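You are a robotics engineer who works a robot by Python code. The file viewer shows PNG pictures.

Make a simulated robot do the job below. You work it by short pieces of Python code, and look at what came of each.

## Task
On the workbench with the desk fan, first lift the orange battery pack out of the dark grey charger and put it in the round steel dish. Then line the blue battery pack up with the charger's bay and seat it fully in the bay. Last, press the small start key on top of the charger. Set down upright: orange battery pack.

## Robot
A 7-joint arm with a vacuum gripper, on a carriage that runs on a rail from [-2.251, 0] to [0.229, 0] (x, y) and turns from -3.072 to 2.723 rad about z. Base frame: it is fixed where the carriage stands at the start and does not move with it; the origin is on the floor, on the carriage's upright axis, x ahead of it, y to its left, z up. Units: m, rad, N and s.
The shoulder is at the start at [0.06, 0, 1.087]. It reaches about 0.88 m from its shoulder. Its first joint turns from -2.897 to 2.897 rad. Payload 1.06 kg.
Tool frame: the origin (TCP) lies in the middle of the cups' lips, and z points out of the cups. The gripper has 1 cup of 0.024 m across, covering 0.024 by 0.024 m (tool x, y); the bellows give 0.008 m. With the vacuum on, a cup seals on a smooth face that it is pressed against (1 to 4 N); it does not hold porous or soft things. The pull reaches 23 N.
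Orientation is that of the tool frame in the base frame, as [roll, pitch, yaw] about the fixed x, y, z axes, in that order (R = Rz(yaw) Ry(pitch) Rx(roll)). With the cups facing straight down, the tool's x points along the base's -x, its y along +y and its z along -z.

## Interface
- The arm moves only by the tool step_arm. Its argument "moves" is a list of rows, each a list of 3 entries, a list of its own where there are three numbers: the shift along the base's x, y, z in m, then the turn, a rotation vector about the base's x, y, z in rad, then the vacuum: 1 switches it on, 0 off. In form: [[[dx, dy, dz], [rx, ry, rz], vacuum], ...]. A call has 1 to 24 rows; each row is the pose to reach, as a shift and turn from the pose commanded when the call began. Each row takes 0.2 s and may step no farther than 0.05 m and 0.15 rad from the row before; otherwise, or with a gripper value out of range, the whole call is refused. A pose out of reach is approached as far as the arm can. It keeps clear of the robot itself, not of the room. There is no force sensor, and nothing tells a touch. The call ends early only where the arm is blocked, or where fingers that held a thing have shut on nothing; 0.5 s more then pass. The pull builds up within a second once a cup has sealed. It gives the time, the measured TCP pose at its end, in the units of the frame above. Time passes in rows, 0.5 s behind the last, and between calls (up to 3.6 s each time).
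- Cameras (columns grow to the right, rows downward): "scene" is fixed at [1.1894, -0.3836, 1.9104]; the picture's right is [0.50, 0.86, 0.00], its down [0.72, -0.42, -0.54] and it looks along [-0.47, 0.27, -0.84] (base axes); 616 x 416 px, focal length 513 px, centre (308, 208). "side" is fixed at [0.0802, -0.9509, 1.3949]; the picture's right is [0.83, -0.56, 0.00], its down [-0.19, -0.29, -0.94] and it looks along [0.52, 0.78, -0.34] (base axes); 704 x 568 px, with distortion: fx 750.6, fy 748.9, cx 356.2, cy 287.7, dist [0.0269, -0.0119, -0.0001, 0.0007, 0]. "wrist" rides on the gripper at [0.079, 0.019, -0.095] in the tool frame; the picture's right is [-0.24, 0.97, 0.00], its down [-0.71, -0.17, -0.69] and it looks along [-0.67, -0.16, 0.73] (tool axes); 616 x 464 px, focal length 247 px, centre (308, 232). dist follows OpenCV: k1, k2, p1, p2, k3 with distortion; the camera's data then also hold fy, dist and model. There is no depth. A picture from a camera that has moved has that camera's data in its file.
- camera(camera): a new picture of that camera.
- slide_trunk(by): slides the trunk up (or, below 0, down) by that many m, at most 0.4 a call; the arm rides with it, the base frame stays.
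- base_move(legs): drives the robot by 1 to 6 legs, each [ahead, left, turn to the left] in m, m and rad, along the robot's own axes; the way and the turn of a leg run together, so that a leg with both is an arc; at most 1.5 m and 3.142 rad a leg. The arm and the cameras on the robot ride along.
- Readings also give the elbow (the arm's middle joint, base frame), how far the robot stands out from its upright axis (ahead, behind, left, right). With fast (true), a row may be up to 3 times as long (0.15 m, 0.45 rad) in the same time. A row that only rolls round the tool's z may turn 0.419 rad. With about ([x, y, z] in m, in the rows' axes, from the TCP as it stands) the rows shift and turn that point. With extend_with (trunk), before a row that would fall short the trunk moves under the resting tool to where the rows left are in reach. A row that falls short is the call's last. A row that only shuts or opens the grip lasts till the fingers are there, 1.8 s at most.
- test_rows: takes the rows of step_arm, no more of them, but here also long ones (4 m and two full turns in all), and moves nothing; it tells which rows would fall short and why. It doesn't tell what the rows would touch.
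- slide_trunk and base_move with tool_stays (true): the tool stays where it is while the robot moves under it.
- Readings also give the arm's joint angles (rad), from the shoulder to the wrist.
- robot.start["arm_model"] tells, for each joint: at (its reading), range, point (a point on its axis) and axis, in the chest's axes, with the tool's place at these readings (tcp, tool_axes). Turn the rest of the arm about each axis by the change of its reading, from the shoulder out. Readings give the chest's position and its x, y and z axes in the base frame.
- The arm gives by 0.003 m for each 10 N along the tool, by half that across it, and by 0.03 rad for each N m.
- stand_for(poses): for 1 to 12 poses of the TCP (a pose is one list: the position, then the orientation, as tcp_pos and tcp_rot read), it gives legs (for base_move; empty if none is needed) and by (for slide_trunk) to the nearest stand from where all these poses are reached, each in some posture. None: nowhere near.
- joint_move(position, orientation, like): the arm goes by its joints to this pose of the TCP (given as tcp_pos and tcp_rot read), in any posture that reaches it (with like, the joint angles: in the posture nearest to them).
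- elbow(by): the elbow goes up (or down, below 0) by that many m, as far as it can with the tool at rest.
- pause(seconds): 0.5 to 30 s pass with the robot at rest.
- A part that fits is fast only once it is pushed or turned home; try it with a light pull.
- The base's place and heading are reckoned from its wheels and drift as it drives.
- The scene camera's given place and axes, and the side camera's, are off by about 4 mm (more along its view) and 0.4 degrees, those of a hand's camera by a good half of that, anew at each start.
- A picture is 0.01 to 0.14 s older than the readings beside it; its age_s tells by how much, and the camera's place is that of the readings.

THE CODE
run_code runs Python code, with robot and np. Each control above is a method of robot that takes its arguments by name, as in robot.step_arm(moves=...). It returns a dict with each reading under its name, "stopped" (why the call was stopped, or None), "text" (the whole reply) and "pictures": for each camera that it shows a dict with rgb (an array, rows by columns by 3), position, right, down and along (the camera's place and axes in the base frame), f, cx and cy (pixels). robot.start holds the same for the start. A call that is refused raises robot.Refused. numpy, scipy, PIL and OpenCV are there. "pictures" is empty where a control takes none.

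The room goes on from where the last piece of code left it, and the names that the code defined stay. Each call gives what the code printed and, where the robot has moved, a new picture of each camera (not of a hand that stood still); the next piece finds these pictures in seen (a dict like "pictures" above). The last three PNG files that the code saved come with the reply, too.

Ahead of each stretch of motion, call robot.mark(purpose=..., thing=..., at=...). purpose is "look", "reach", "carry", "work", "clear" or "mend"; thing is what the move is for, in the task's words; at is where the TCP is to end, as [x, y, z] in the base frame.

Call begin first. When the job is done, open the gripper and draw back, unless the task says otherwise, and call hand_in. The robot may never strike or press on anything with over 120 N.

Request:
begin()

```text
The code runs in /workdir/runs/start0.
clock: 0.0
tcp_pos: [0.216, -0.3636, 1.2103]
tcp_rot: [3.141, 0.0, -3.141]
joint angles: [0.161, 0.049, -1.04, 1.677, 0.042, 1.44, -1.206]
elbow: [0.0872, -0.0348, 1.4161]
trunk travel left (down, up): [-0.494, 0.096]
robot x, y, heading: [0.0003, -0.0011, 0.004]
stands out: [0.439, 2.461, 0.218, 0.412]
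chest position: [-0.0006, -0.0018, 1.0865]
chest axes: [[1.0, 0.0, 0.0], [0.0, 1.0, 0.0], [0.0, 0.0, 1.0]]
at 0 s; pictures: scene, wrist, side
```

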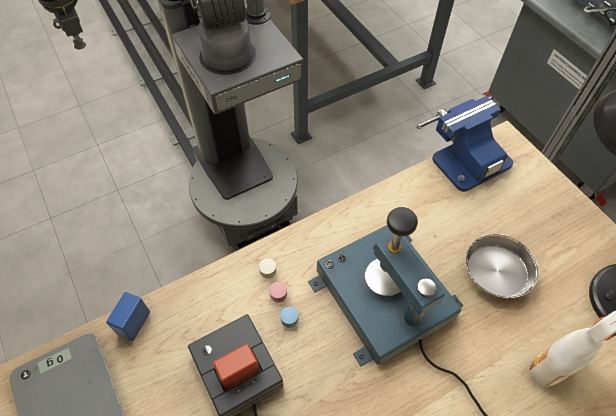

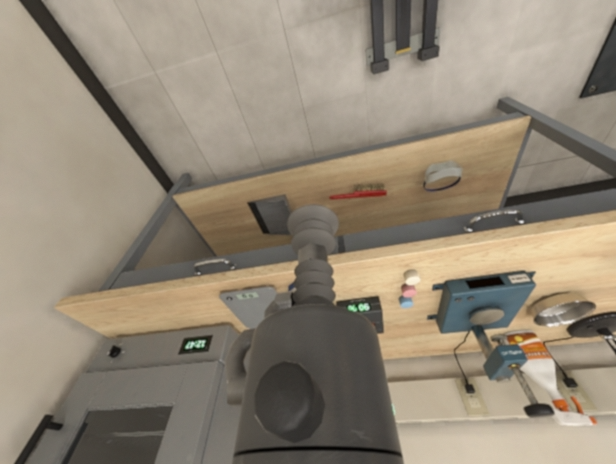

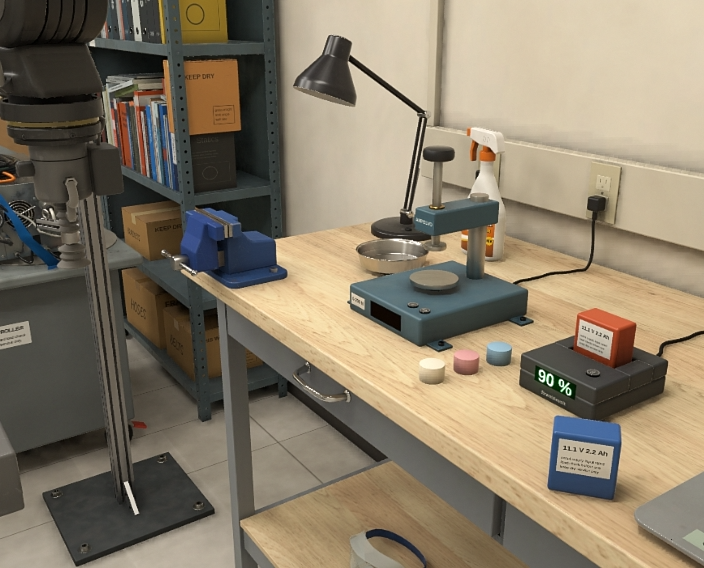

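```python
import numpy as np, cv2
from PIL import Image
st=robot.start
for k,v in st.items():
    if k!='pictures': print(k, v)
for k,p in st['pictures'].items():
    print(k,{a:b for a,b in p.items() if a!='rgb'})
P0=st['pictures']
def crop(p,x0,y0,x1,y1,s,name):
    im=Image.fromarray(np.asarray(p['rgb']).astype(np.uint8)).crop((x0,y0,x1,y1)).resize(((x1-x0)*s,(y1-y0)*s),Image.BICUBIC)
    im.save(name)
crop(P0['scene'],90,270,310,416,6,'a.png')
crop(P0['side'],500,290,690,510,6,'b.png')
```

```text
stopped None
text clock: 0.0
tcp_pos: [0.216, -0.3636, 1.2103]
tcp_rot: [3.141, 0.0, -3.141]
joint angles: [0.161, 0.049, -1.04, 1.677, 0.042, 1.44, -1.206]
elbow: [0.0872, -0.0348, 1.4161]
trunk travel left (down, up): [-0.494, 0.096]
robot x, y, heading: [0.0003, -0.0011, 0.004]
stands out: [0.439, 2.461, 0.218, 0.412]
chest position: [-0.0006, -0.0018, 1.0865]
chest axes: [[1.0, 0.0, 0.0], [0.0, 1.0, 0.0], [0.0, 0.0, 1.0]]
clock 0.0
tcp_pos [0.216, -0.3636, 1.2103]
tcp_rot [3.141, 0.0, -3.141]
joint angles [0.161, 0.049, -1.04, 1.677, 0.042, 1.44, -1.206]
elbow [0.0872, -0.0348, 1.4161]
trunk travel left (down, up) [-0.494, 0.096]
robot x, y, heading [0.0003, -0.0011, 0.004]
stands out [0.439, 2.461, 0.218, 0.412]
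chest position [-0.0006, -0.0018, 1.0865]
chest axes [[1.0, 0.0, 0.0], [0.0, 1.0, 0.0], [0.0, 0.0, 1.0]]
arm_model {'at': [0.16074, 0.04887, -1.04074, 1.67639, 0.04259, 1.44059, -1.20655], 'range': [[-2.86234, 2.86234], [-1.46608, 2.05949], [-2.56563, 2.56563], [0.03491, 2.56563], [-2.86234, 2.86234], [-2.00713, 2.00713], [-3.00197, 3.00197]], 'point': [[0.06, 0.0, -0.1637], [0.06, 0.0, 0.0], [0.0648, -0.0008, 0.0993], [0.0893, -0.0371, 0.33], [0.1318, -0.1441, 0.3522], [0.2153, -0.3631, 0.3215], [0.2154, -0.3631, 0.2515]], 'axis': [[0.0, 0.0, -1.0], [0.16, 0.9871, 0.0], [0.0483, -0.0078, 0.9988], [0.9315, 0.3612, -0.0422], [0.3533, -0.9264, -0.1299], [0.9344, 0.3564, 0.0001], [0.0001, 0.0, -1.0]], 'slides': [False, False, False, False, False, False, False], 'tcp': [0.2154, -0.3631, 0.1235], 'tool_axes': [[-1.0, 0.0, -0.0001], [0.0, 1.0, 0.0], [0.0001, 0.0, -1.0]]}
scene {'position': array([ 1.1894, -0.3836,  1.9104]), 'right': array([0.5025, 0.8646, 0.    ]), 'down': array([ 0.725 , -0.4214, -0.5448]), 'along': array([-0.471 ,  0.2738, -0.8386]), 'f': 513.3, 'cx': 308.0, 'cy': 208.0, 'age_s': 0.044}
wrist {'position': array([ 0.1368, -0.3436,  1.3069]), 'right': array([2.35e-01, 9.72e-01, 7.00e-04]), 'down': array([ 0.7075, -0.1715,  0.6855]), 'along': array([ 0.6665, -0.1606, -0.7281]), 'f': 246.9, 'cx': 308.0, 'cy': 232.0, 'age_s': 0.036}
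side {'position': array([ 0.0802, -0.9509,  1.3949]), 'right': array([ 0.8292, -0.5589,  0.    ]), 'down': array([-0.1924, -0.2854, -0.9389]), 'along': array([ 0.5248,  0.7786, -0.3442]), 'f': 750.6, 'cx': 356.2, 'cy': 287.7, 'fy': 748.9, 'dist': array([ 0.0269, -0.0119, -0.0001,  0.0007,  0.    ]), 'model': 'radial', 'age_s': 0.016}
at 0 s; pictures: a.png, b.png
```

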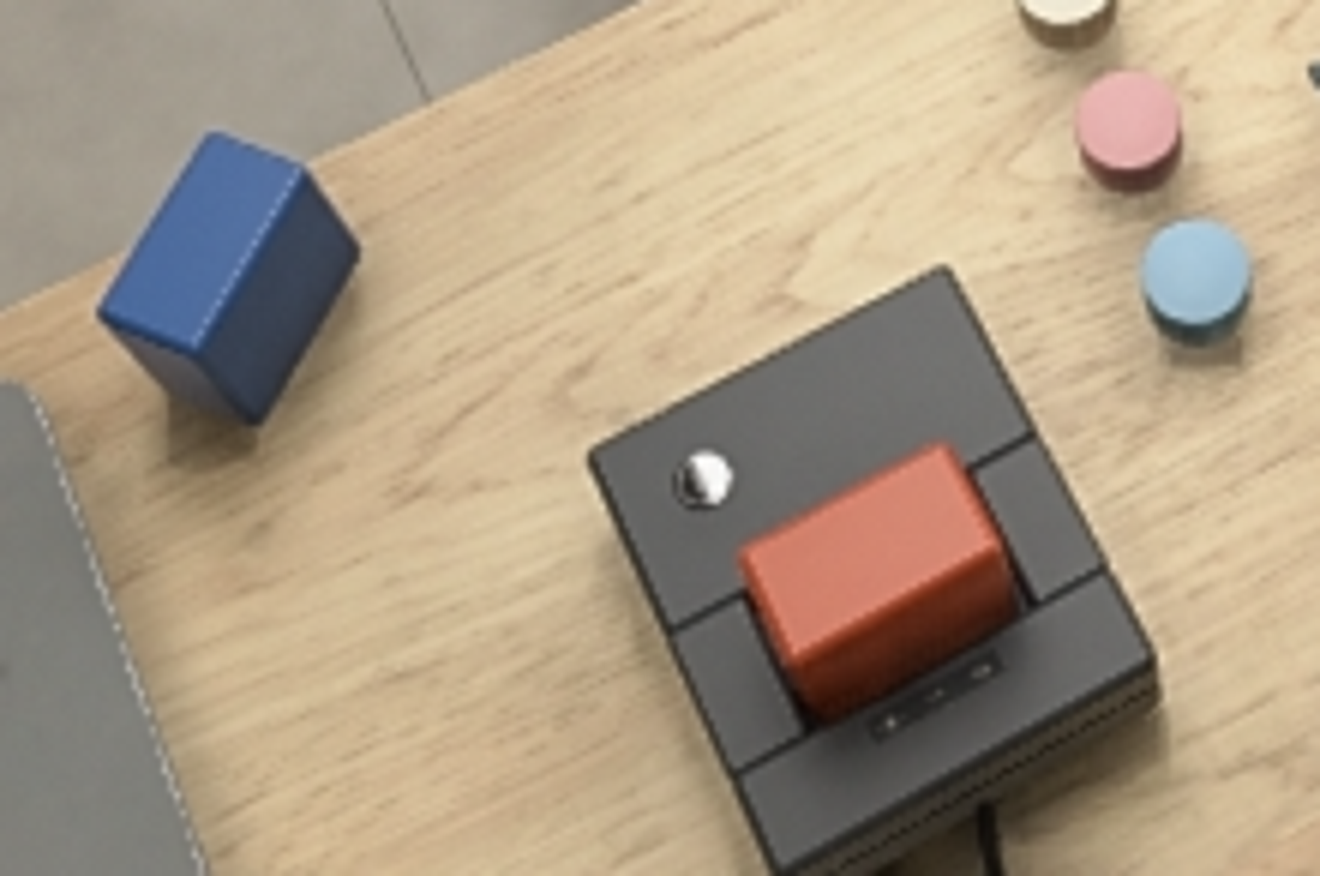

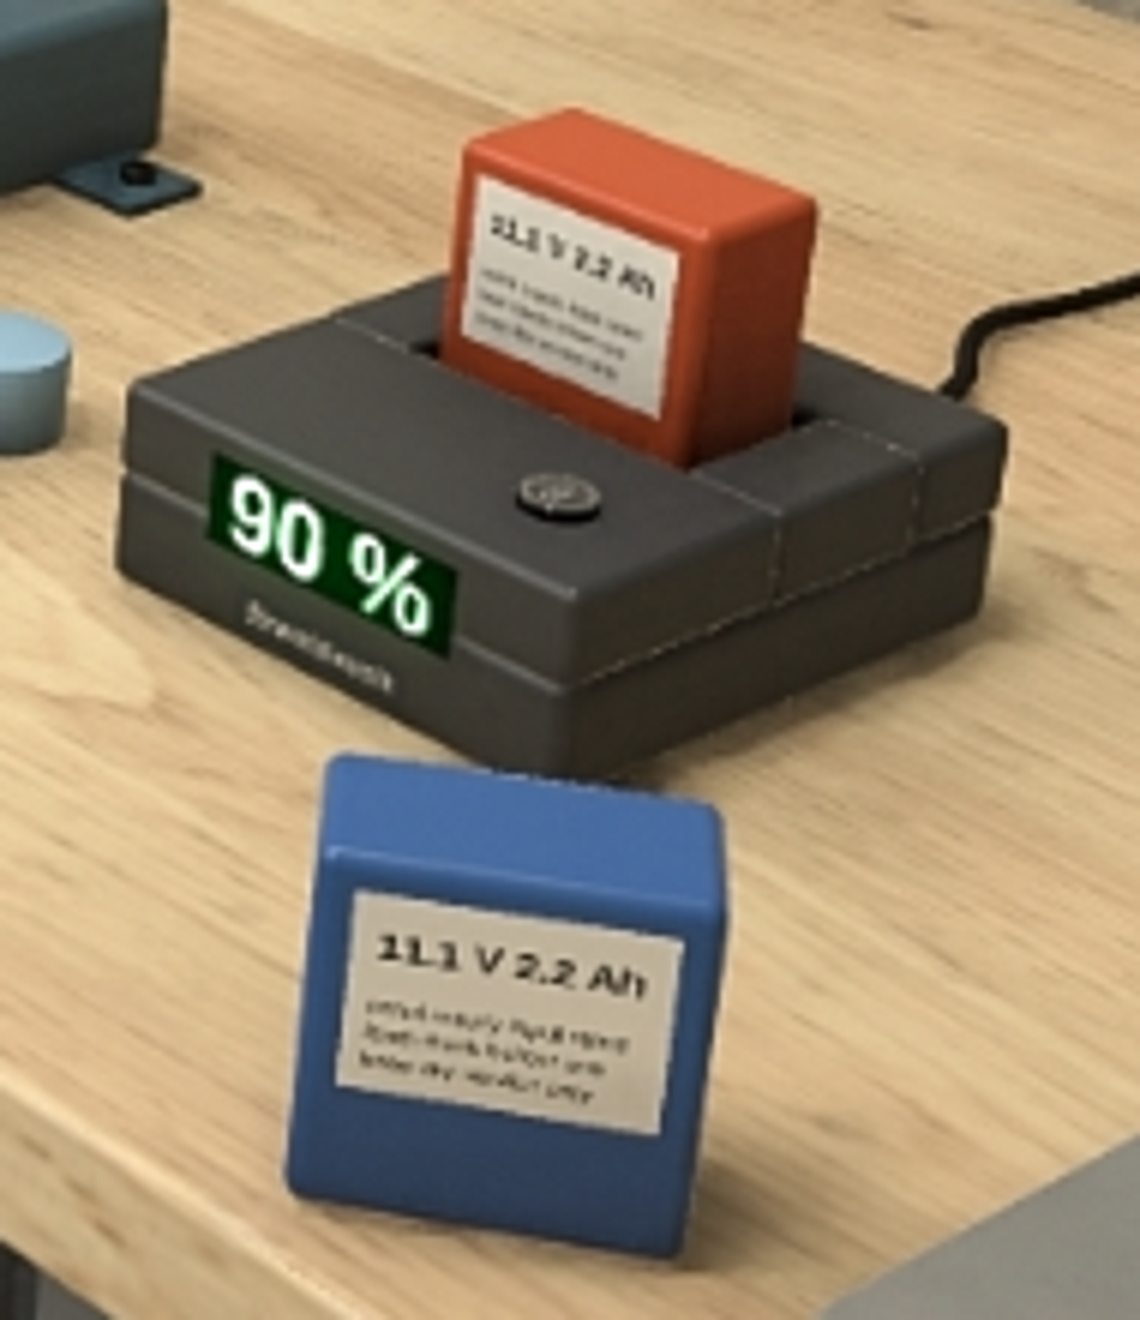

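```python
def ray(p,u,v):
    if 'dist' in p:
        K=np.array([[p['f'],0,p['cx']],[0,p['fy'],p['cy']],[0,0,1]])
        x,y=cv2.undistortPoints(np.array([[[u,v]]],float),K,np.array(p['dist']))[0,0]
    else:
        x,y=(u-p['cx'])/p['f'],(v-p['cy'])/p['f']
    d=x*np.array(p['right'])+y*np.array(p['down'])+np.array(p['along'])
    return np.array(p['position']),d/np.linalg.norm(d)
def proj(p,X):
    d=np.atleast_2d(np.array(X,float))-np.array(p['position'])
    z=d@np.array(p['along']); x=d@np.array(p['right'])/z; y=d@np.array(p['down'])/z
    fy=p.get('fy',p['f'])
    if 'dist' in p:
        k1,k2,p1,p2,k3=p['dist']; r2=x*x+y*y; k=1+k1*r2+k2*r2**2+k3*r2**3
        x,y=x*k+2*p1*x*y+p2*(r2+2*x*x), y*k+p1*(r2+2*y*y)+2*p2*x*y
    return np.stack([p['cx']+p['f']*x,p['cy']+fy*y],-1).squeeze()
def tri(*obs):
    A=np.zeros((3,3));b=np.zeros(3);rs=[]
    for p,u,v in obs:
        o,d=ray(p,u,v);M=np.eye(3)-np.outer(d,d);A+=M;b+=M@o;rs.append((M,o))
    X=np.linalg.solve(A,b)
    return X,[float(np.linalg.norm(M@(X-o))) for M,o in rs]
def onz(p,u,v,z):
    o,d=ray(p,u,v);return o+d*(z-o[2])/d[2]
np.set_printoptions(precision=4,suppress=True)
S,D=P0['scene'],P0['side']
sa=lambda x,y:(S,90+x/6,270+y/6)
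sb=lambda x,y:(D,500+x/6,290+y/6)
for n,a,b in [('or -x-y',(738,553),(708,238)),('or -x+y',(943,440),(465,145)),('or +x+y',(1003,543),(572,105)),('or +x-y',(797,660),(818,200)),
 ('key',(704,479),(558,492)),('ch -x-y',(588,455),(575,597)),('ch -x+y',(945,263),(128,385)),('ch +x-y',(785,876),(1006,425)),
 ('bl1',(212,130),(328,852)),('bl2',(305,165),(332,755)),('bl3',(195,355),(722,803)),('bl4',(97,315),(722,912)),]:
    print(n,*tri(sa(*a),sb(*b)))
print('dish',tri((S,502,265),(D,393,249)))
print('knob',tri((S,402,219),(D,438,149)))
crop(P0['scene'],400,150,616,416,5,'a.png')
crop(P0['side'],330,110,550,350,5,'b.png')
Image.fromarray(P0['wrist']['rgb']).rotate(180).resize((1540,1160),Image.BICUBIC).save('c.png')
```

```text
or -x-y [ 0.8739 -0.3924  1.0027] [0.00331337754788695, 0.0033133775478869153]
or -x+y [ 0.8736 -0.3254  1.002 ] [0.0030675956484447573, 0.0030675956484445947]
or +x+y [ 0.911  -0.3243  1.0035] [0.002640345040152542, 0.002640345040152667]
or +x-y [ 0.9114 -0.3913  1.0029] [0.002304668747915246, 0.0023046687479152707]
key [ 0.8307 -0.3932  0.9535] [0.0026106592922765883, 0.002610659292276687]
ch -x-y [ 0.803  -0.4216  0.9485] [0.0029970824459429053, 0.002997082445942807]
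ch -x+y [ 0.802  -0.295   0.9479] [0.003075410805581678, 0.0030754108055816676]
ch +x-y [ 0.9497 -0.421   0.949 ] [0.0027484524640427133, 0.0027484524640428716]
bl1 [ 0.6505 -0.4867  0.9715] [0.0009799607628245123, 0.000979960762824445]
bl2 [ 0.6774 -0.4641  0.9717] [0.001519628574842759, 0.0015196285748428277]
bl3 [ 0.7217 -0.5162  0.9726] [0.0015944541034442546, 0.0015944541034442314]
bl4 [ 0.6928 -0.5388  0.9714] [0.00166991958323042, 0.0016699195832303097]
dish (array([0.9679, 0.2219, 0.9373]), [0.006396666833037467, 0.006396666833037359])
knob (array([ 0.8745, -0.0174,  1.1844]), [0.0056484393658119475, 0.005648439365811796])
at 0 s; pictures: a.png, b.png, c.png
```

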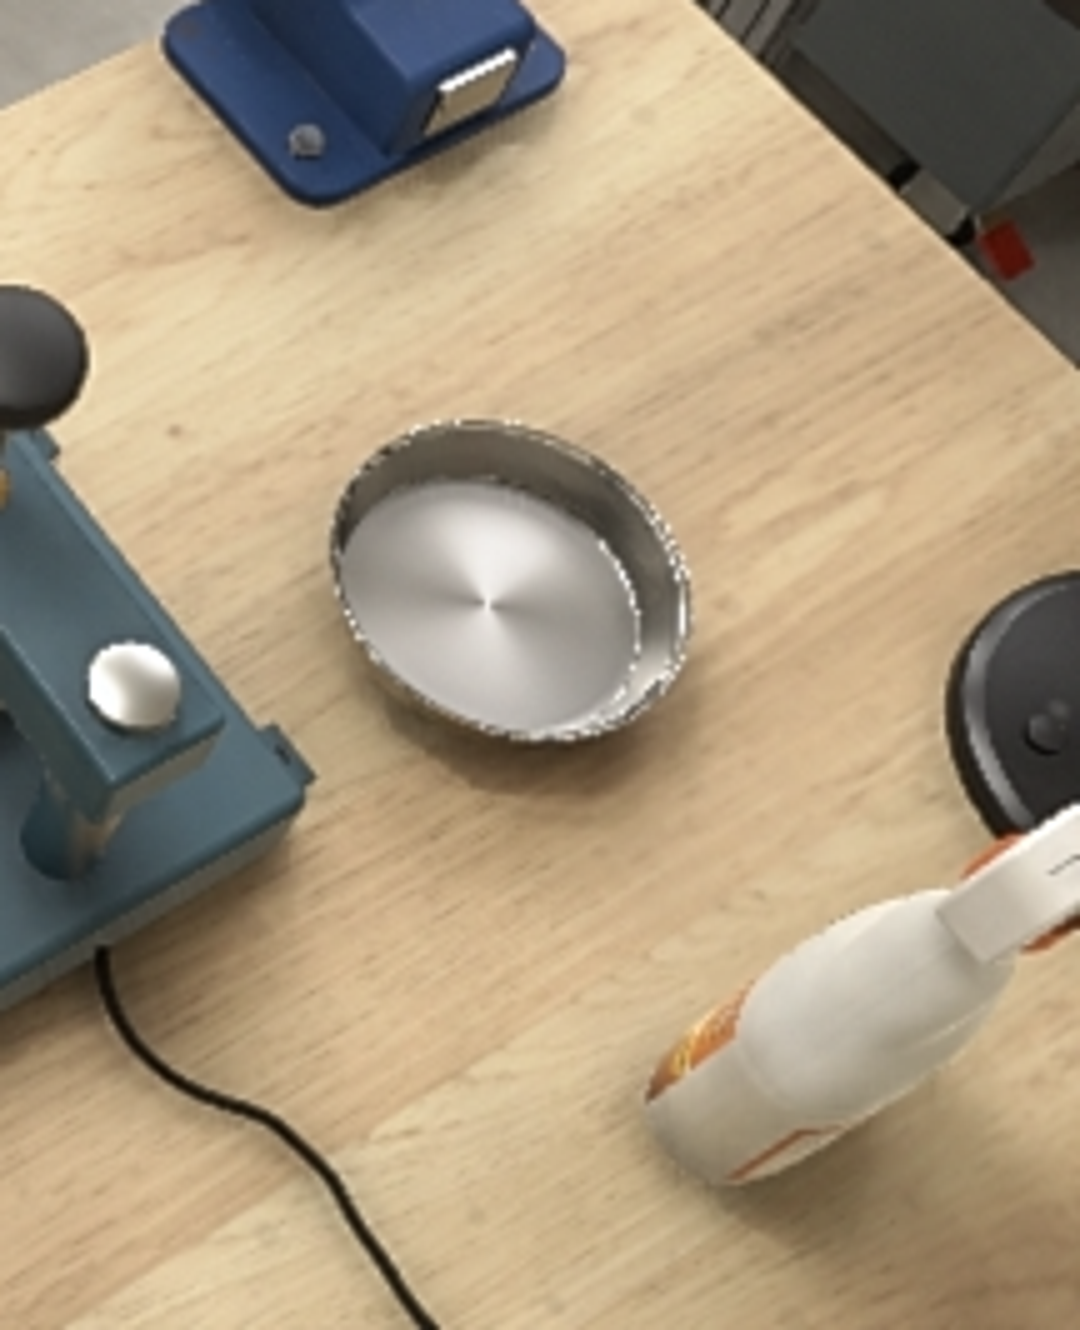

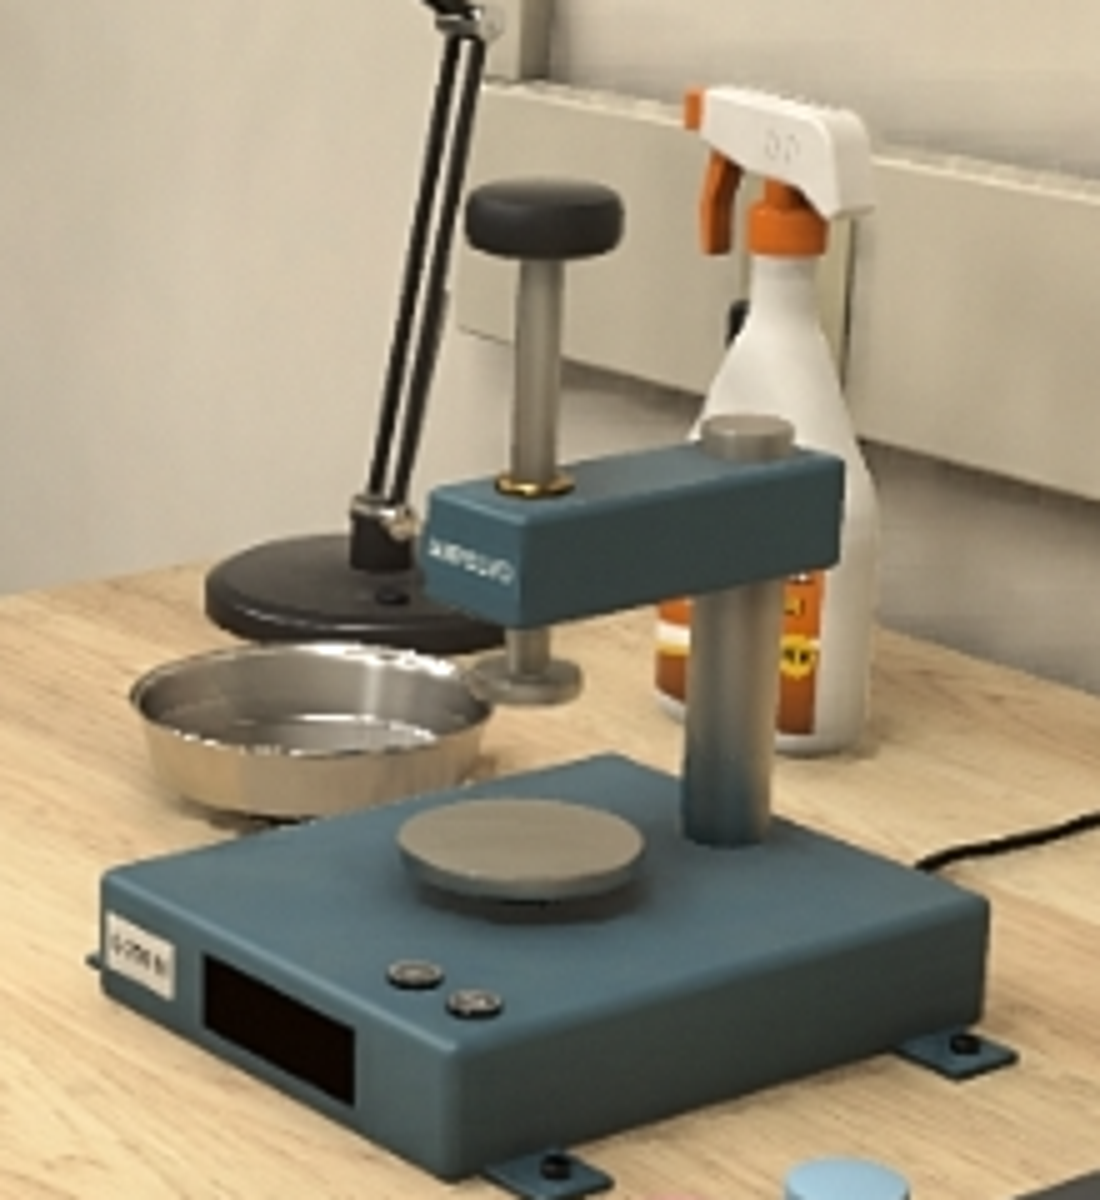

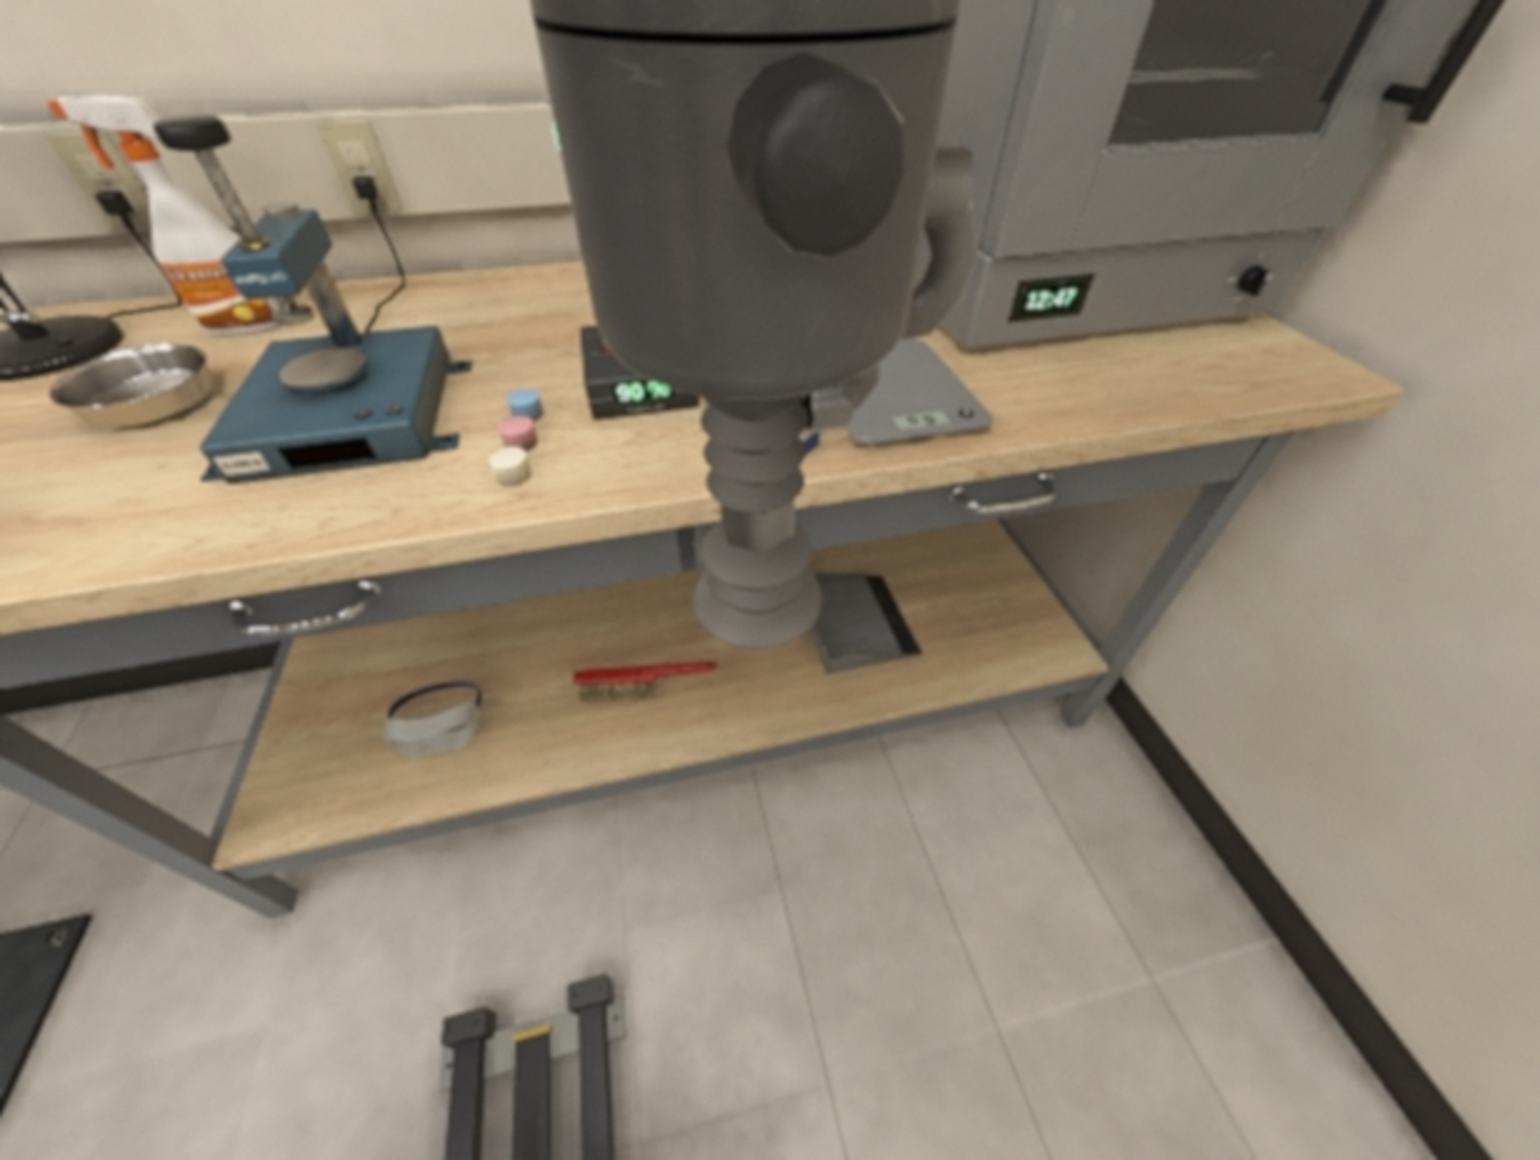

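```python
dn=[np.pi,0,np.pi]
def sf(ps):
    try:
        r=robot.stand_for(poses=ps); return r['text']
    except Exception as e: return 'ERR '+str(e)
for n,ps in [('orange',[[0.892,-0.358,1.0]+dn]),('orange+up',[[0.892,-0.358,0.995]+dn,[0.892,-0.358,1.07]+dn]),
  ('dish',[[0.968,0.222,0.975]+dn]),('dish near',[[0.945,0.215,0.975]+dn]),('blue',[[0.686,-0.501,0.97]+dn]),('key',[[0.83,-0.393,0.95]+dn])]:
    print(n,sf(ps))
print('table',tri(sa(258,425),sb(690,1160)))
for n,a,b in [('cream',(267.5,266),(432,363.5)),('pink',(278.3,290),(466,355)),('lblue',(289.3,315.3),(499,346.5)),('col',(426.7,287),(479.5,196))]:
    print(n,tri((S,*a),(D,*b)))
print('blue bottom', onz(*sa(258,425),0.9), onz(*sa(360,255),0.9), onz(*sb(290,1195),0.9), onz(*sb(680,1258),0.9))
print('dish floor', onz(S,497.6,270.6,0.9))
```

```text
orange legs: None
by: None
orange+up legs: None
by: None
dish legs: None
by: None
dish near legs: None
by: None
blue legs: [[0.2264, 0.0, 0.0]]
by: 0.0
key legs: None
by: None
table (array([ 0.7201, -0.5182,  0.8989]), [0.00041156214234413526, 0.000411562142344227])
cream (array([ 0.7157, -0.2074,  0.9211]), [0.0033006493019700485, 0.003300649301970216])
pink (array([ 0.7759, -0.2132,  0.9208]), [0.003846170837201869, 0.003846170837202041])
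lblue (array([ 0.836 , -0.2201,  0.9217]), [0.00421611782352134, 0.0042161178235212565])
col (array([ 0.971 , -0.0177,  1.095 ]), [0.004991541507372126, 0.0049915415073721325])
blue bottom [ 0.7204 -0.5177  0.9   ] [ 0.6807 -0.4667  0.9   ] [ 0.6488 -0.4861  0.9   ] [ 0.6926 -0.5379  0.9   ]
dish floor [0.9695 0.2212 0.9   ]
at 0 s; pictures: scene, wrist, side
```

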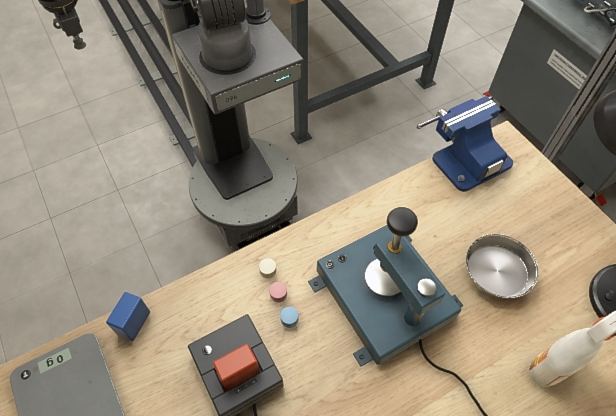

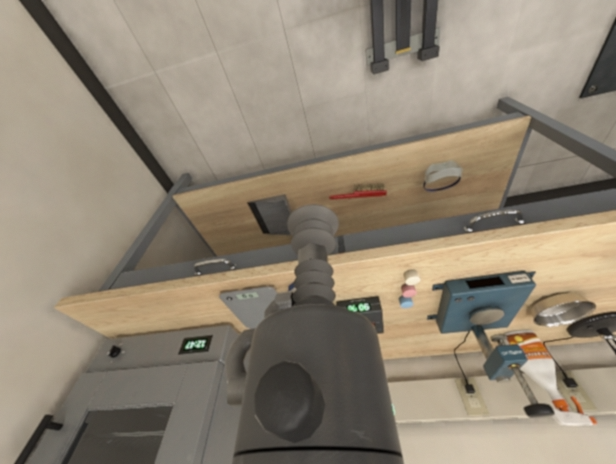

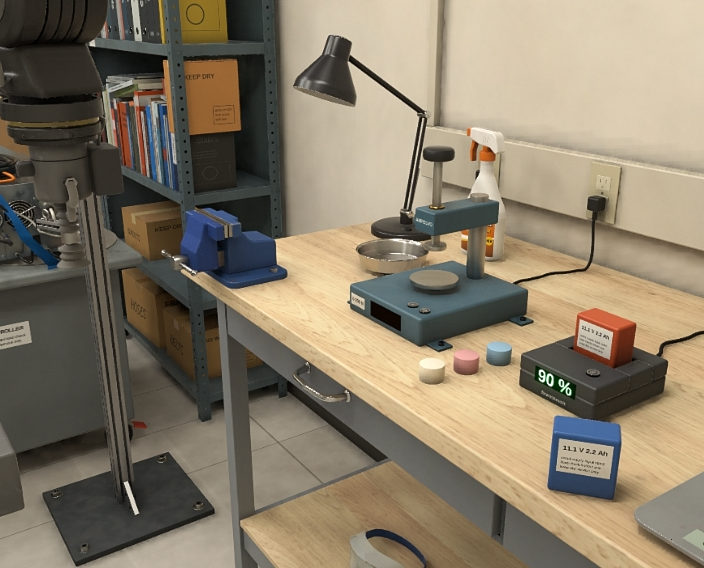

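```python
from scipy.spatial.transform import Rotation as Rot
tcp0=np.array(st['tcp_pos'])
for r in [0.64,0.655,0.665,0.672,0.678,0.682,0.69]:
    a=-0.6
    tgt=np.array([0.0594+r*np.cos(a),-0.0018+r*np.sin(a),1.0865-0.198])
    try:
        res=robot.test_rows(moves=[[list(tgt-tcp0),[0,0,0],0]])
        print(r,res['text'])
    except Exception as e: print(r,'ERR',e)
Rdn=Rot.from_euler('xyz',dn)
def leanR(az,th,yaw=0):
    # tool tip leans outwards along azimuth az by th
    ax=np.array([np.sin(az),-np.cos(az),0])
    return Rot.from_rotvec(ax*th)*Rot.from_rotvec([0,0,yaw])*Rdn
for n,p in [('orange',[0.892,-0.358,1.0]),('dish',[0.968,0.222,0.975]),('key',[0.83,-0.393,0.95])]:
    az=np.arctan2(p[1],p[0]-0.229)
    for th in [3,6,9,12,15,20]:
        R=leanR(az,np.radians(th))
        print(n,th,R.as_matrix()[:,2],sf([p+list(R.as_euler('xyz'))]).replace('\n',' '))
```

```text
0.64 every row is in reach
0.655 every row is in reach
0.665 every row is in reach
0.672 every row is in reach
0.678 every row is in reach
0.682 every row is in reach
0.69 would fall short: row 1 (row 1: the arm is stretched; short by 0.009 m and 0.0 rad; no clear posture reaches the last pose from here; it does with the tool turned by [0.0, -0.524, 0.0] rad about the base axes; with extend_with the robot looks for a place from which the rows are in reach)
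orange 3 [ 0.0461 -0.0249 -0.9986] legs: None by: None
orange 6 [ 0.092  -0.0497 -0.9945] legs: None by: None
orange 9 [ 0.1376 -0.0743 -0.9877] legs: None by: None
orange 12 [ 0.1829 -0.0988 -0.9781] legs: None by: None
orange 15 [ 0.2277 -0.123  -0.9659] legs: None by: None
orange 20 [ 0.3009 -0.1625 -0.9397] legs: [[0.2264, 0.0, 0.0]] by: 0.0
dish 3 [ 0.0501  0.0151 -0.9986] legs: None by: None
dish 6 [ 0.1001  0.0301 -0.9945] legs: None by: None
dish 9 [ 0.1498  0.045  -0.9877] legs: None by: None
dish 12 [ 0.1991  0.0598 -0.9781] legs: None by: None
dish 15 [ 0.2479  0.0745 -0.9659] legs: None by: None
dish 20 [ 0.3276  0.0984 -0.9397] legs: None by: None
key 3 [ 0.0438 -0.0286 -0.9986] legs: None by: None
key 6 [ 0.0875 -0.0572 -0.9945] legs: [[0.2264, 0.0, 0.0], [0.0, 0.0, -0.262]] by: 0.0
key 9 [ 0.1309 -0.0856 -0.9877] legs: [[0.2264, 0.0, 0.0]] by: 0.0
key 12 [ 0.174  -0.1138 -0.9781] legs: [[0.2264, 0.0, 0.0]] by: 0.0
key 15 [ 0.2166 -0.1416 -0.9659] legs: [[0.2264, 0.0, 0.0]] by: 0.0
key 20 [ 0.2863 -0.1872 -0.9397] legs: [[0.2264, 0.0, 0.0]] by: 0.0
at 0 s; pictures: scene, wrist, side
```

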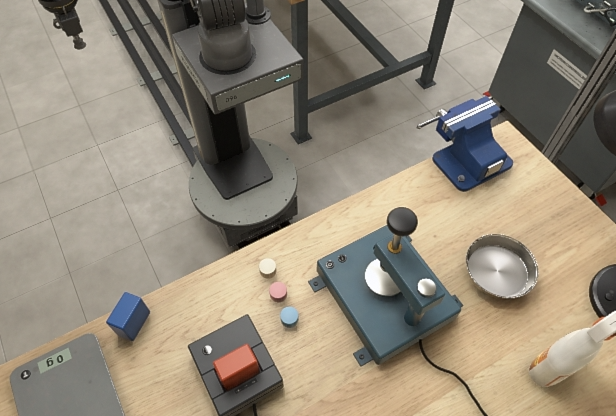

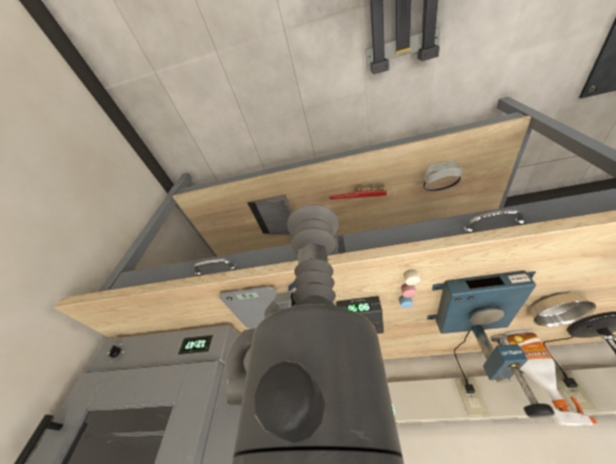

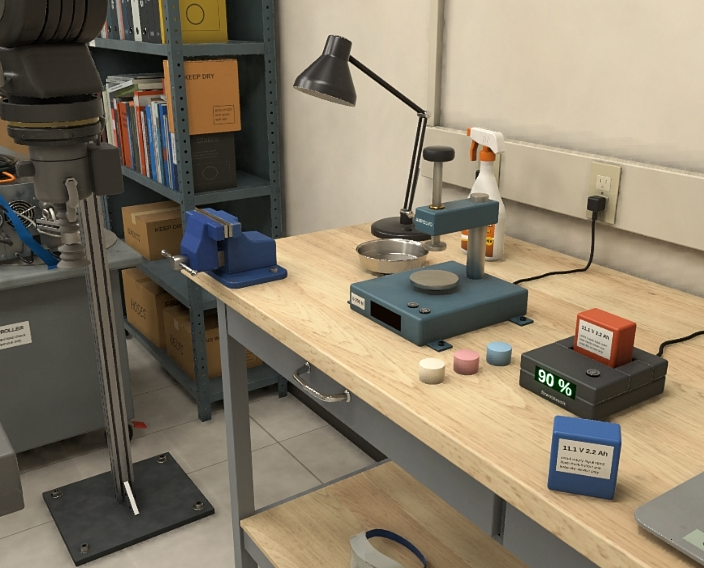

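```python
crop(P0['scene'],400,40,616,260,5,'a.png')
crop(P0['side'],150,20,450,300,4,'b.png')
print('lamp',tri((S,622,128),(D,325,92)), tri((S,630,125),(D,325,92)))
o,d=ray(D,324,96)
for t in np.arange(1.3,1.9,0.05):
    X=o+d*t; print(round(t,2),X,proj(S,X), 'rad',32/750*t, 'px in scene',32/750*t*513/((X-S['position'])@S['along']))
print('vise',tri((S,471,115),(D,212,216)))
print('lampbase',onz(S,625,293,0.92),onz(D,402,225,0.92))
sd=lambda x,y:(S,400+x/5,150+y/5)
c=onz(S,497.6,270.6,0.903)
for q in [(343,570),(450,478),(600,540),(640,640),(600,718)]:
    X=onz(*sd(*q),0.903);print('floor',X,np.linalg.norm(X-c))
for q in [(331,560),(460,421),(620,480),(690,620),(550,740),(400,685)]:
    X=onz(*sd(*q),0.937);print('rim',X,np.linalg.norm((X-c)[:2]))
print('edge',onz(S,0,363,0.9),onz(S,300,221,0.9),onz(S,506,121,0.9))
```

```text
lamp (array([0.9309, 0.4126, 1.2317]), [0.011497583650001406, 0.011497583650001666]) (array([0.9361, 0.4254, 1.2327]), [0.008289568790627961, 0.008289568790628428])
1.3 [0.7577 0.1508 1.2637] [449.0579 101.0719] rad 0.055466666666666664 px in scene 31.90002612924872
1.35 [0.7838 0.1932 1.2586] [477.0008 103.6675] rad 0.0576 px in scene 32.99523198808753
1.4 [0.8098 0.2355 1.2536] [504.7223 106.2424] rad 0.05973333333333334 px in scene 34.08176290133185
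1.45 [0.8359 0.2779 1.2485] [532.2252 108.7971] rad 0.061866666666666674 px in scene 35.15972153162201
1.5 [0.862  0.3203 1.2435] [559.5119 111.3316] rad 0.064 px in scene 36.22920892803137
1.55 [0.888  0.3627 1.2384] [586.585  113.8464] rad 0.06613333333333334 px in scene 37.29032455764309
1.6 [0.9141 0.405  1.2334] [613.4471 116.3415] rad 0.06826666666666668 px in scene 38.34316633638836
1.65 [0.9401 0.4474 1.2283] [640.1005 118.8172] rad 0.07040000000000002 px in scene 39.38783065916596
1.7 [0.9662 0.4898 1.2233] [666.5476 121.2738] rad 0.07253333333333335 px in scene 40.42441242926282
1.75 [0.9923 0.5322 1.2182] [692.791  123.7114] rad 0.07466666666666669 px in scene 41.453005087094326
1.8 [1.0183 0.5745 1.2132] [718.8328 126.1304] rad 0.07680000000000002 px in scene 42.473700638282494
1.85 [1.0444 0.6169 1.2081] [744.6755 128.5308] rad 0.07893333333333336 px in scene 43.48658968109014
vise (array([0.6462, 0.3796, 1.0171]), [0.008705944919745705, 0.00870594491974577])
lampbase [1.1461 0.4033 0.92  ] [1.1377 0.4229 0.92  ]
floor [0.9261 0.1754 0.903 ] 0.06224563882795329
floor [0.9145 0.2465 0.903 ] 0.06188027212531306
floor [0.9715 0.2828 0.903 ] 0.0633737294861482
floor [1.0164 0.2641 0.903 ] 0.06426936154529075
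floor [1.0349 0.224  0.903 ] 0.06489891359269677
rim [0.9288 0.1552 0.937 ] 0.07637438987867162
rim [0.9042 0.248  0.937 ] 0.07190244326385525
rim [0.9614 0.288  0.937 ] 0.0691266045391126
rim [1.0259 0.2667 0.937 ] 0.07307702751510431
rim [1.0371 0.1793 0.937 ] 0.07809498562660569
rim [0.9878 0.1426 0.937 ] 0.07884147761577258
edge [ 0.6318 -0.7585  0.9   ] [ 0.6436 -0.0877  0.9   ] [0.6478 0.5354 0.9   ]
at 0 s; pictures: a.png, b.png
```

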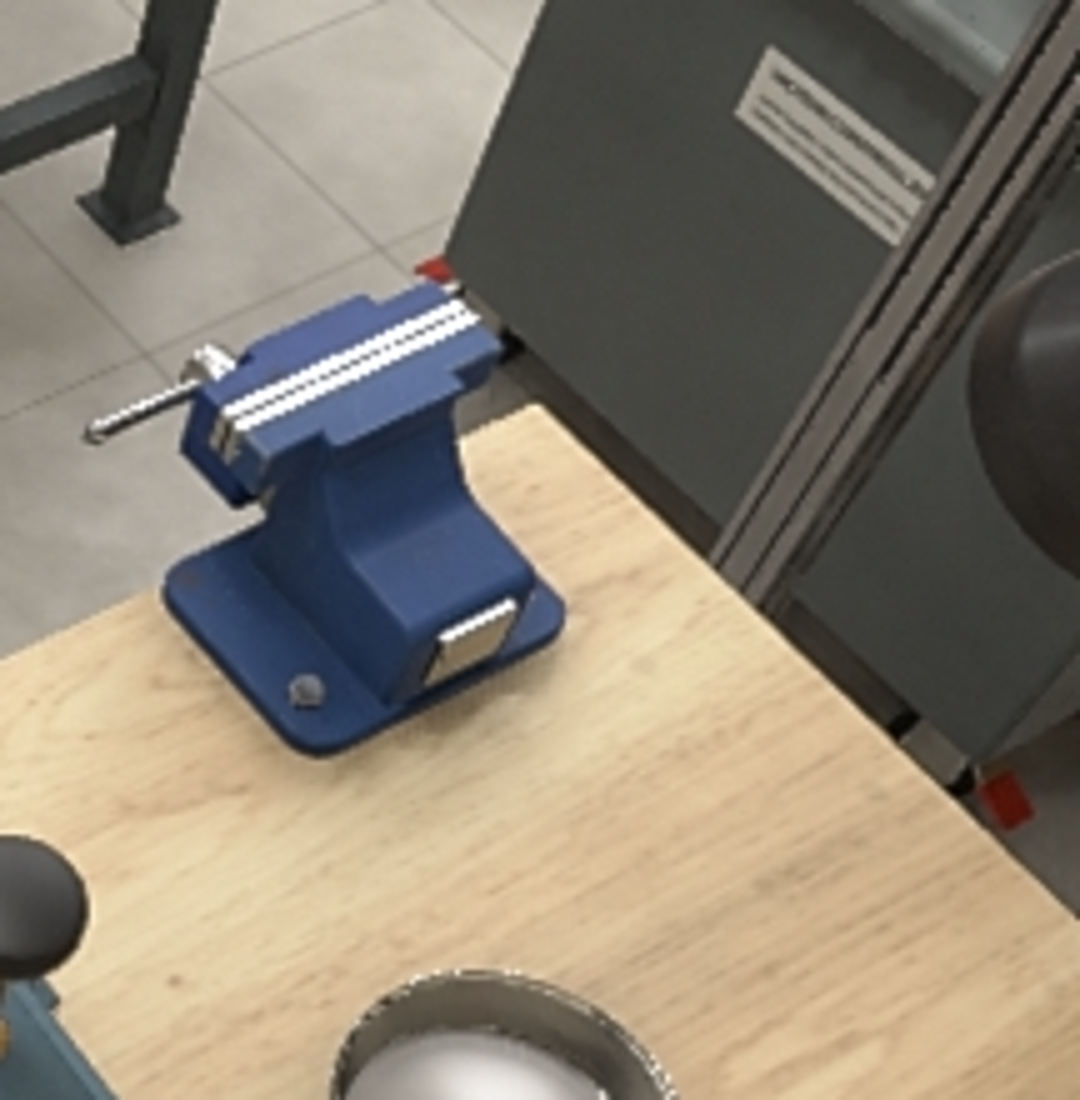

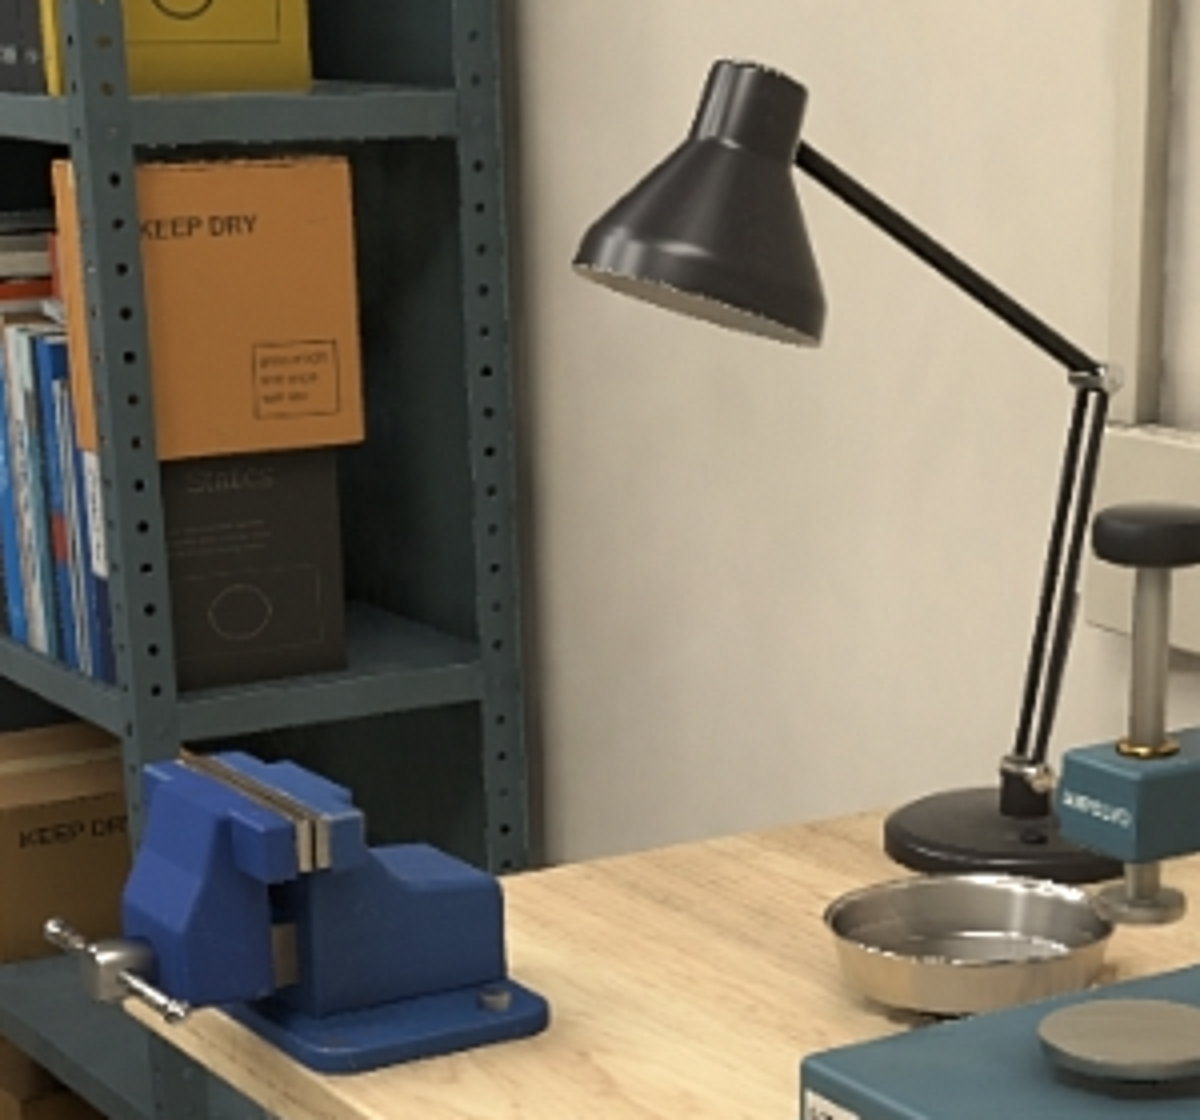

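```python
robot.mark(purpose="reach",thing="orange battery pack",at=[0.892,-0.358,1.003])
r=robot.base_move(legs=[[0.24,0,-0.499]])
print(r['text'])
```

```text
clock: 2.0
tcp_pos: [0.239, -0.4215, 1.2094]
tcp_rot: [-3.14, 0.0, 2.639]
joint angles: [0.161, 0.049, -1.04, 1.677, 0.044, 1.44, -1.206]
elbow: [0.2871, -0.0781, 1.4165]
trunk travel left (down, up): [-0.494, 0.096]
robot x, y, heading: [0.2262, 0.0012, -0.501]
stands out: [0.265, 2.412, 0.219, 1.403]
chest position: [0.226, 0.0005, 1.0862]
chest axes: [[0.876, -0.4824, -0.0001], [0.4824, 0.876, -0.0002], [0.0002, 0.0001, 1.0]]
at 2 s; pictures: scene, wrist, side
```

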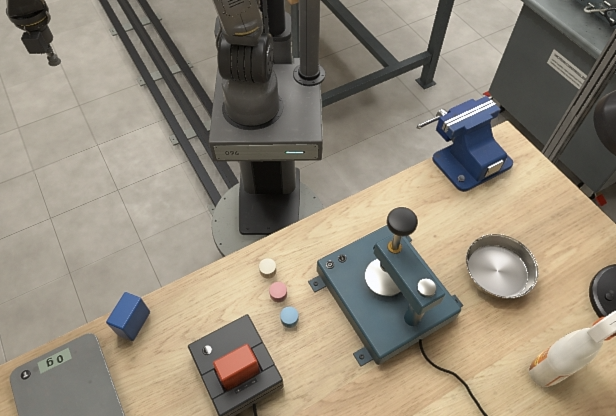

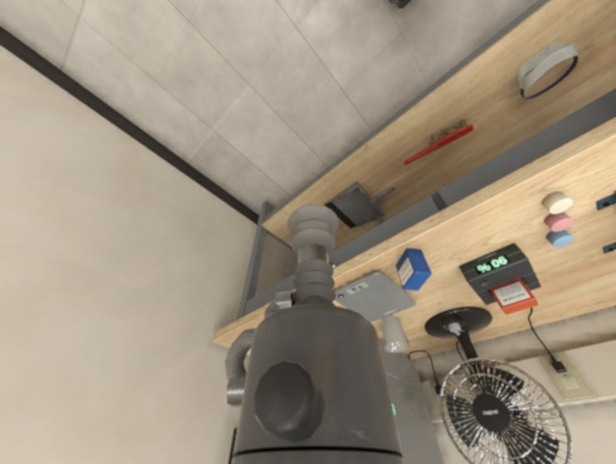

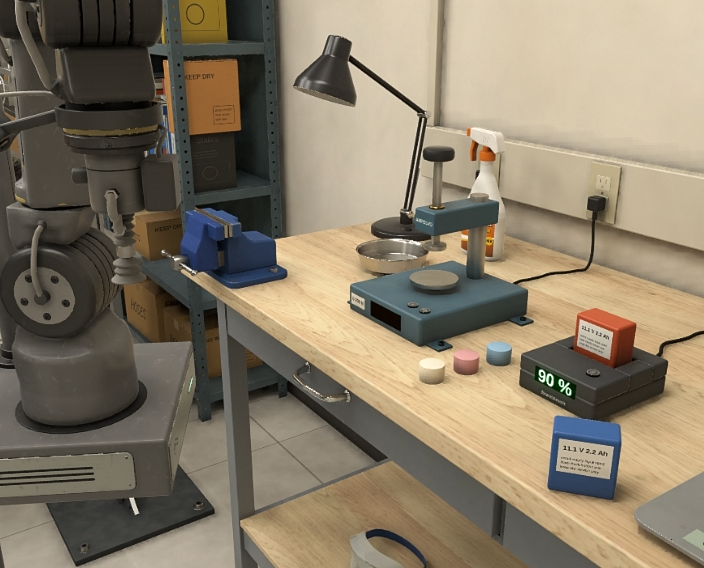

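```python
P1=dict(seen); R1=r
W=P1['wrist']
print({a:b for a,b in W.items() if a!='rgb'})
print('fan base',onz(W,458,322,0.915),onz(W,425,326,0.91),onz(W,491,318,0.91))
o,d=ray(W,490,412)
for x in [1.0,1.05,1.1,1.15]: print(o+d*(x-o[0])/d[0])
for n in ['scene','side']:
    print(n,proj(P0[n],st['tcp_pos']),proj(P1[n],r['tcp_pos']))
print(proj(W,r['tcp_pos']),proj(W,[0.892,-0.358,1.003]))
crop(W,380,170,600,340,6,'a.png')
def tiles(items,name,s=8):
    ims=[Image.fromarray(p['rgb']).crop((x0,y0,x1,y1)).resize(((x1-x0)*s,(y1-y0)*s),Image.BICUBIC) for p,x0,y0,x1,y1 in items]
    out=Image.new('RGB',(sum(i.width for i in ims),max(i.height for i in ims)));x=0
    for i in ims: out.paste(i,(x,0));x+=i.width
    out.save(name)
tiles([(P0['scene'],60,20,100,60),(P1['scene'],35,40,75,80),(P0['side'],50,240,90,280),(P1['side'],105,255,145,295)],'b.png',10)
```

```text
{'position': array([ 0.1797, -0.3673,  1.3066]), 'right': array([0.6748, 0.738 , 0.0003]), 'down': array([ 0.5381, -0.4924,  0.6841]), 'along': array([ 0.505 , -0.4615, -0.7294]), 'f': 246.9, 'cx': 308.0, 'cy': 232.0, 'age_s': 0.049}
fan base [ 1.0865 -0.5245  0.915 ] [ 1.0508 -0.6205  0.91  ] [ 1.1432 -0.4368  0.91  ]
[ 1.     -0.5299  1.1711]
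[ 1.05   -0.5398  1.1628]
[ 1.1    -0.5497  1.1545]
[ 1.15   -0.5596  1.1463]
scene [77.5676 45.506 ] [52.4594 62.2077]
side [ 82.1116 261.7839] [135.5055 277.6637]
[307.9743 216.5079] [516.6224 305.1956]
at 2 s; pictures: a.png, b.png
```

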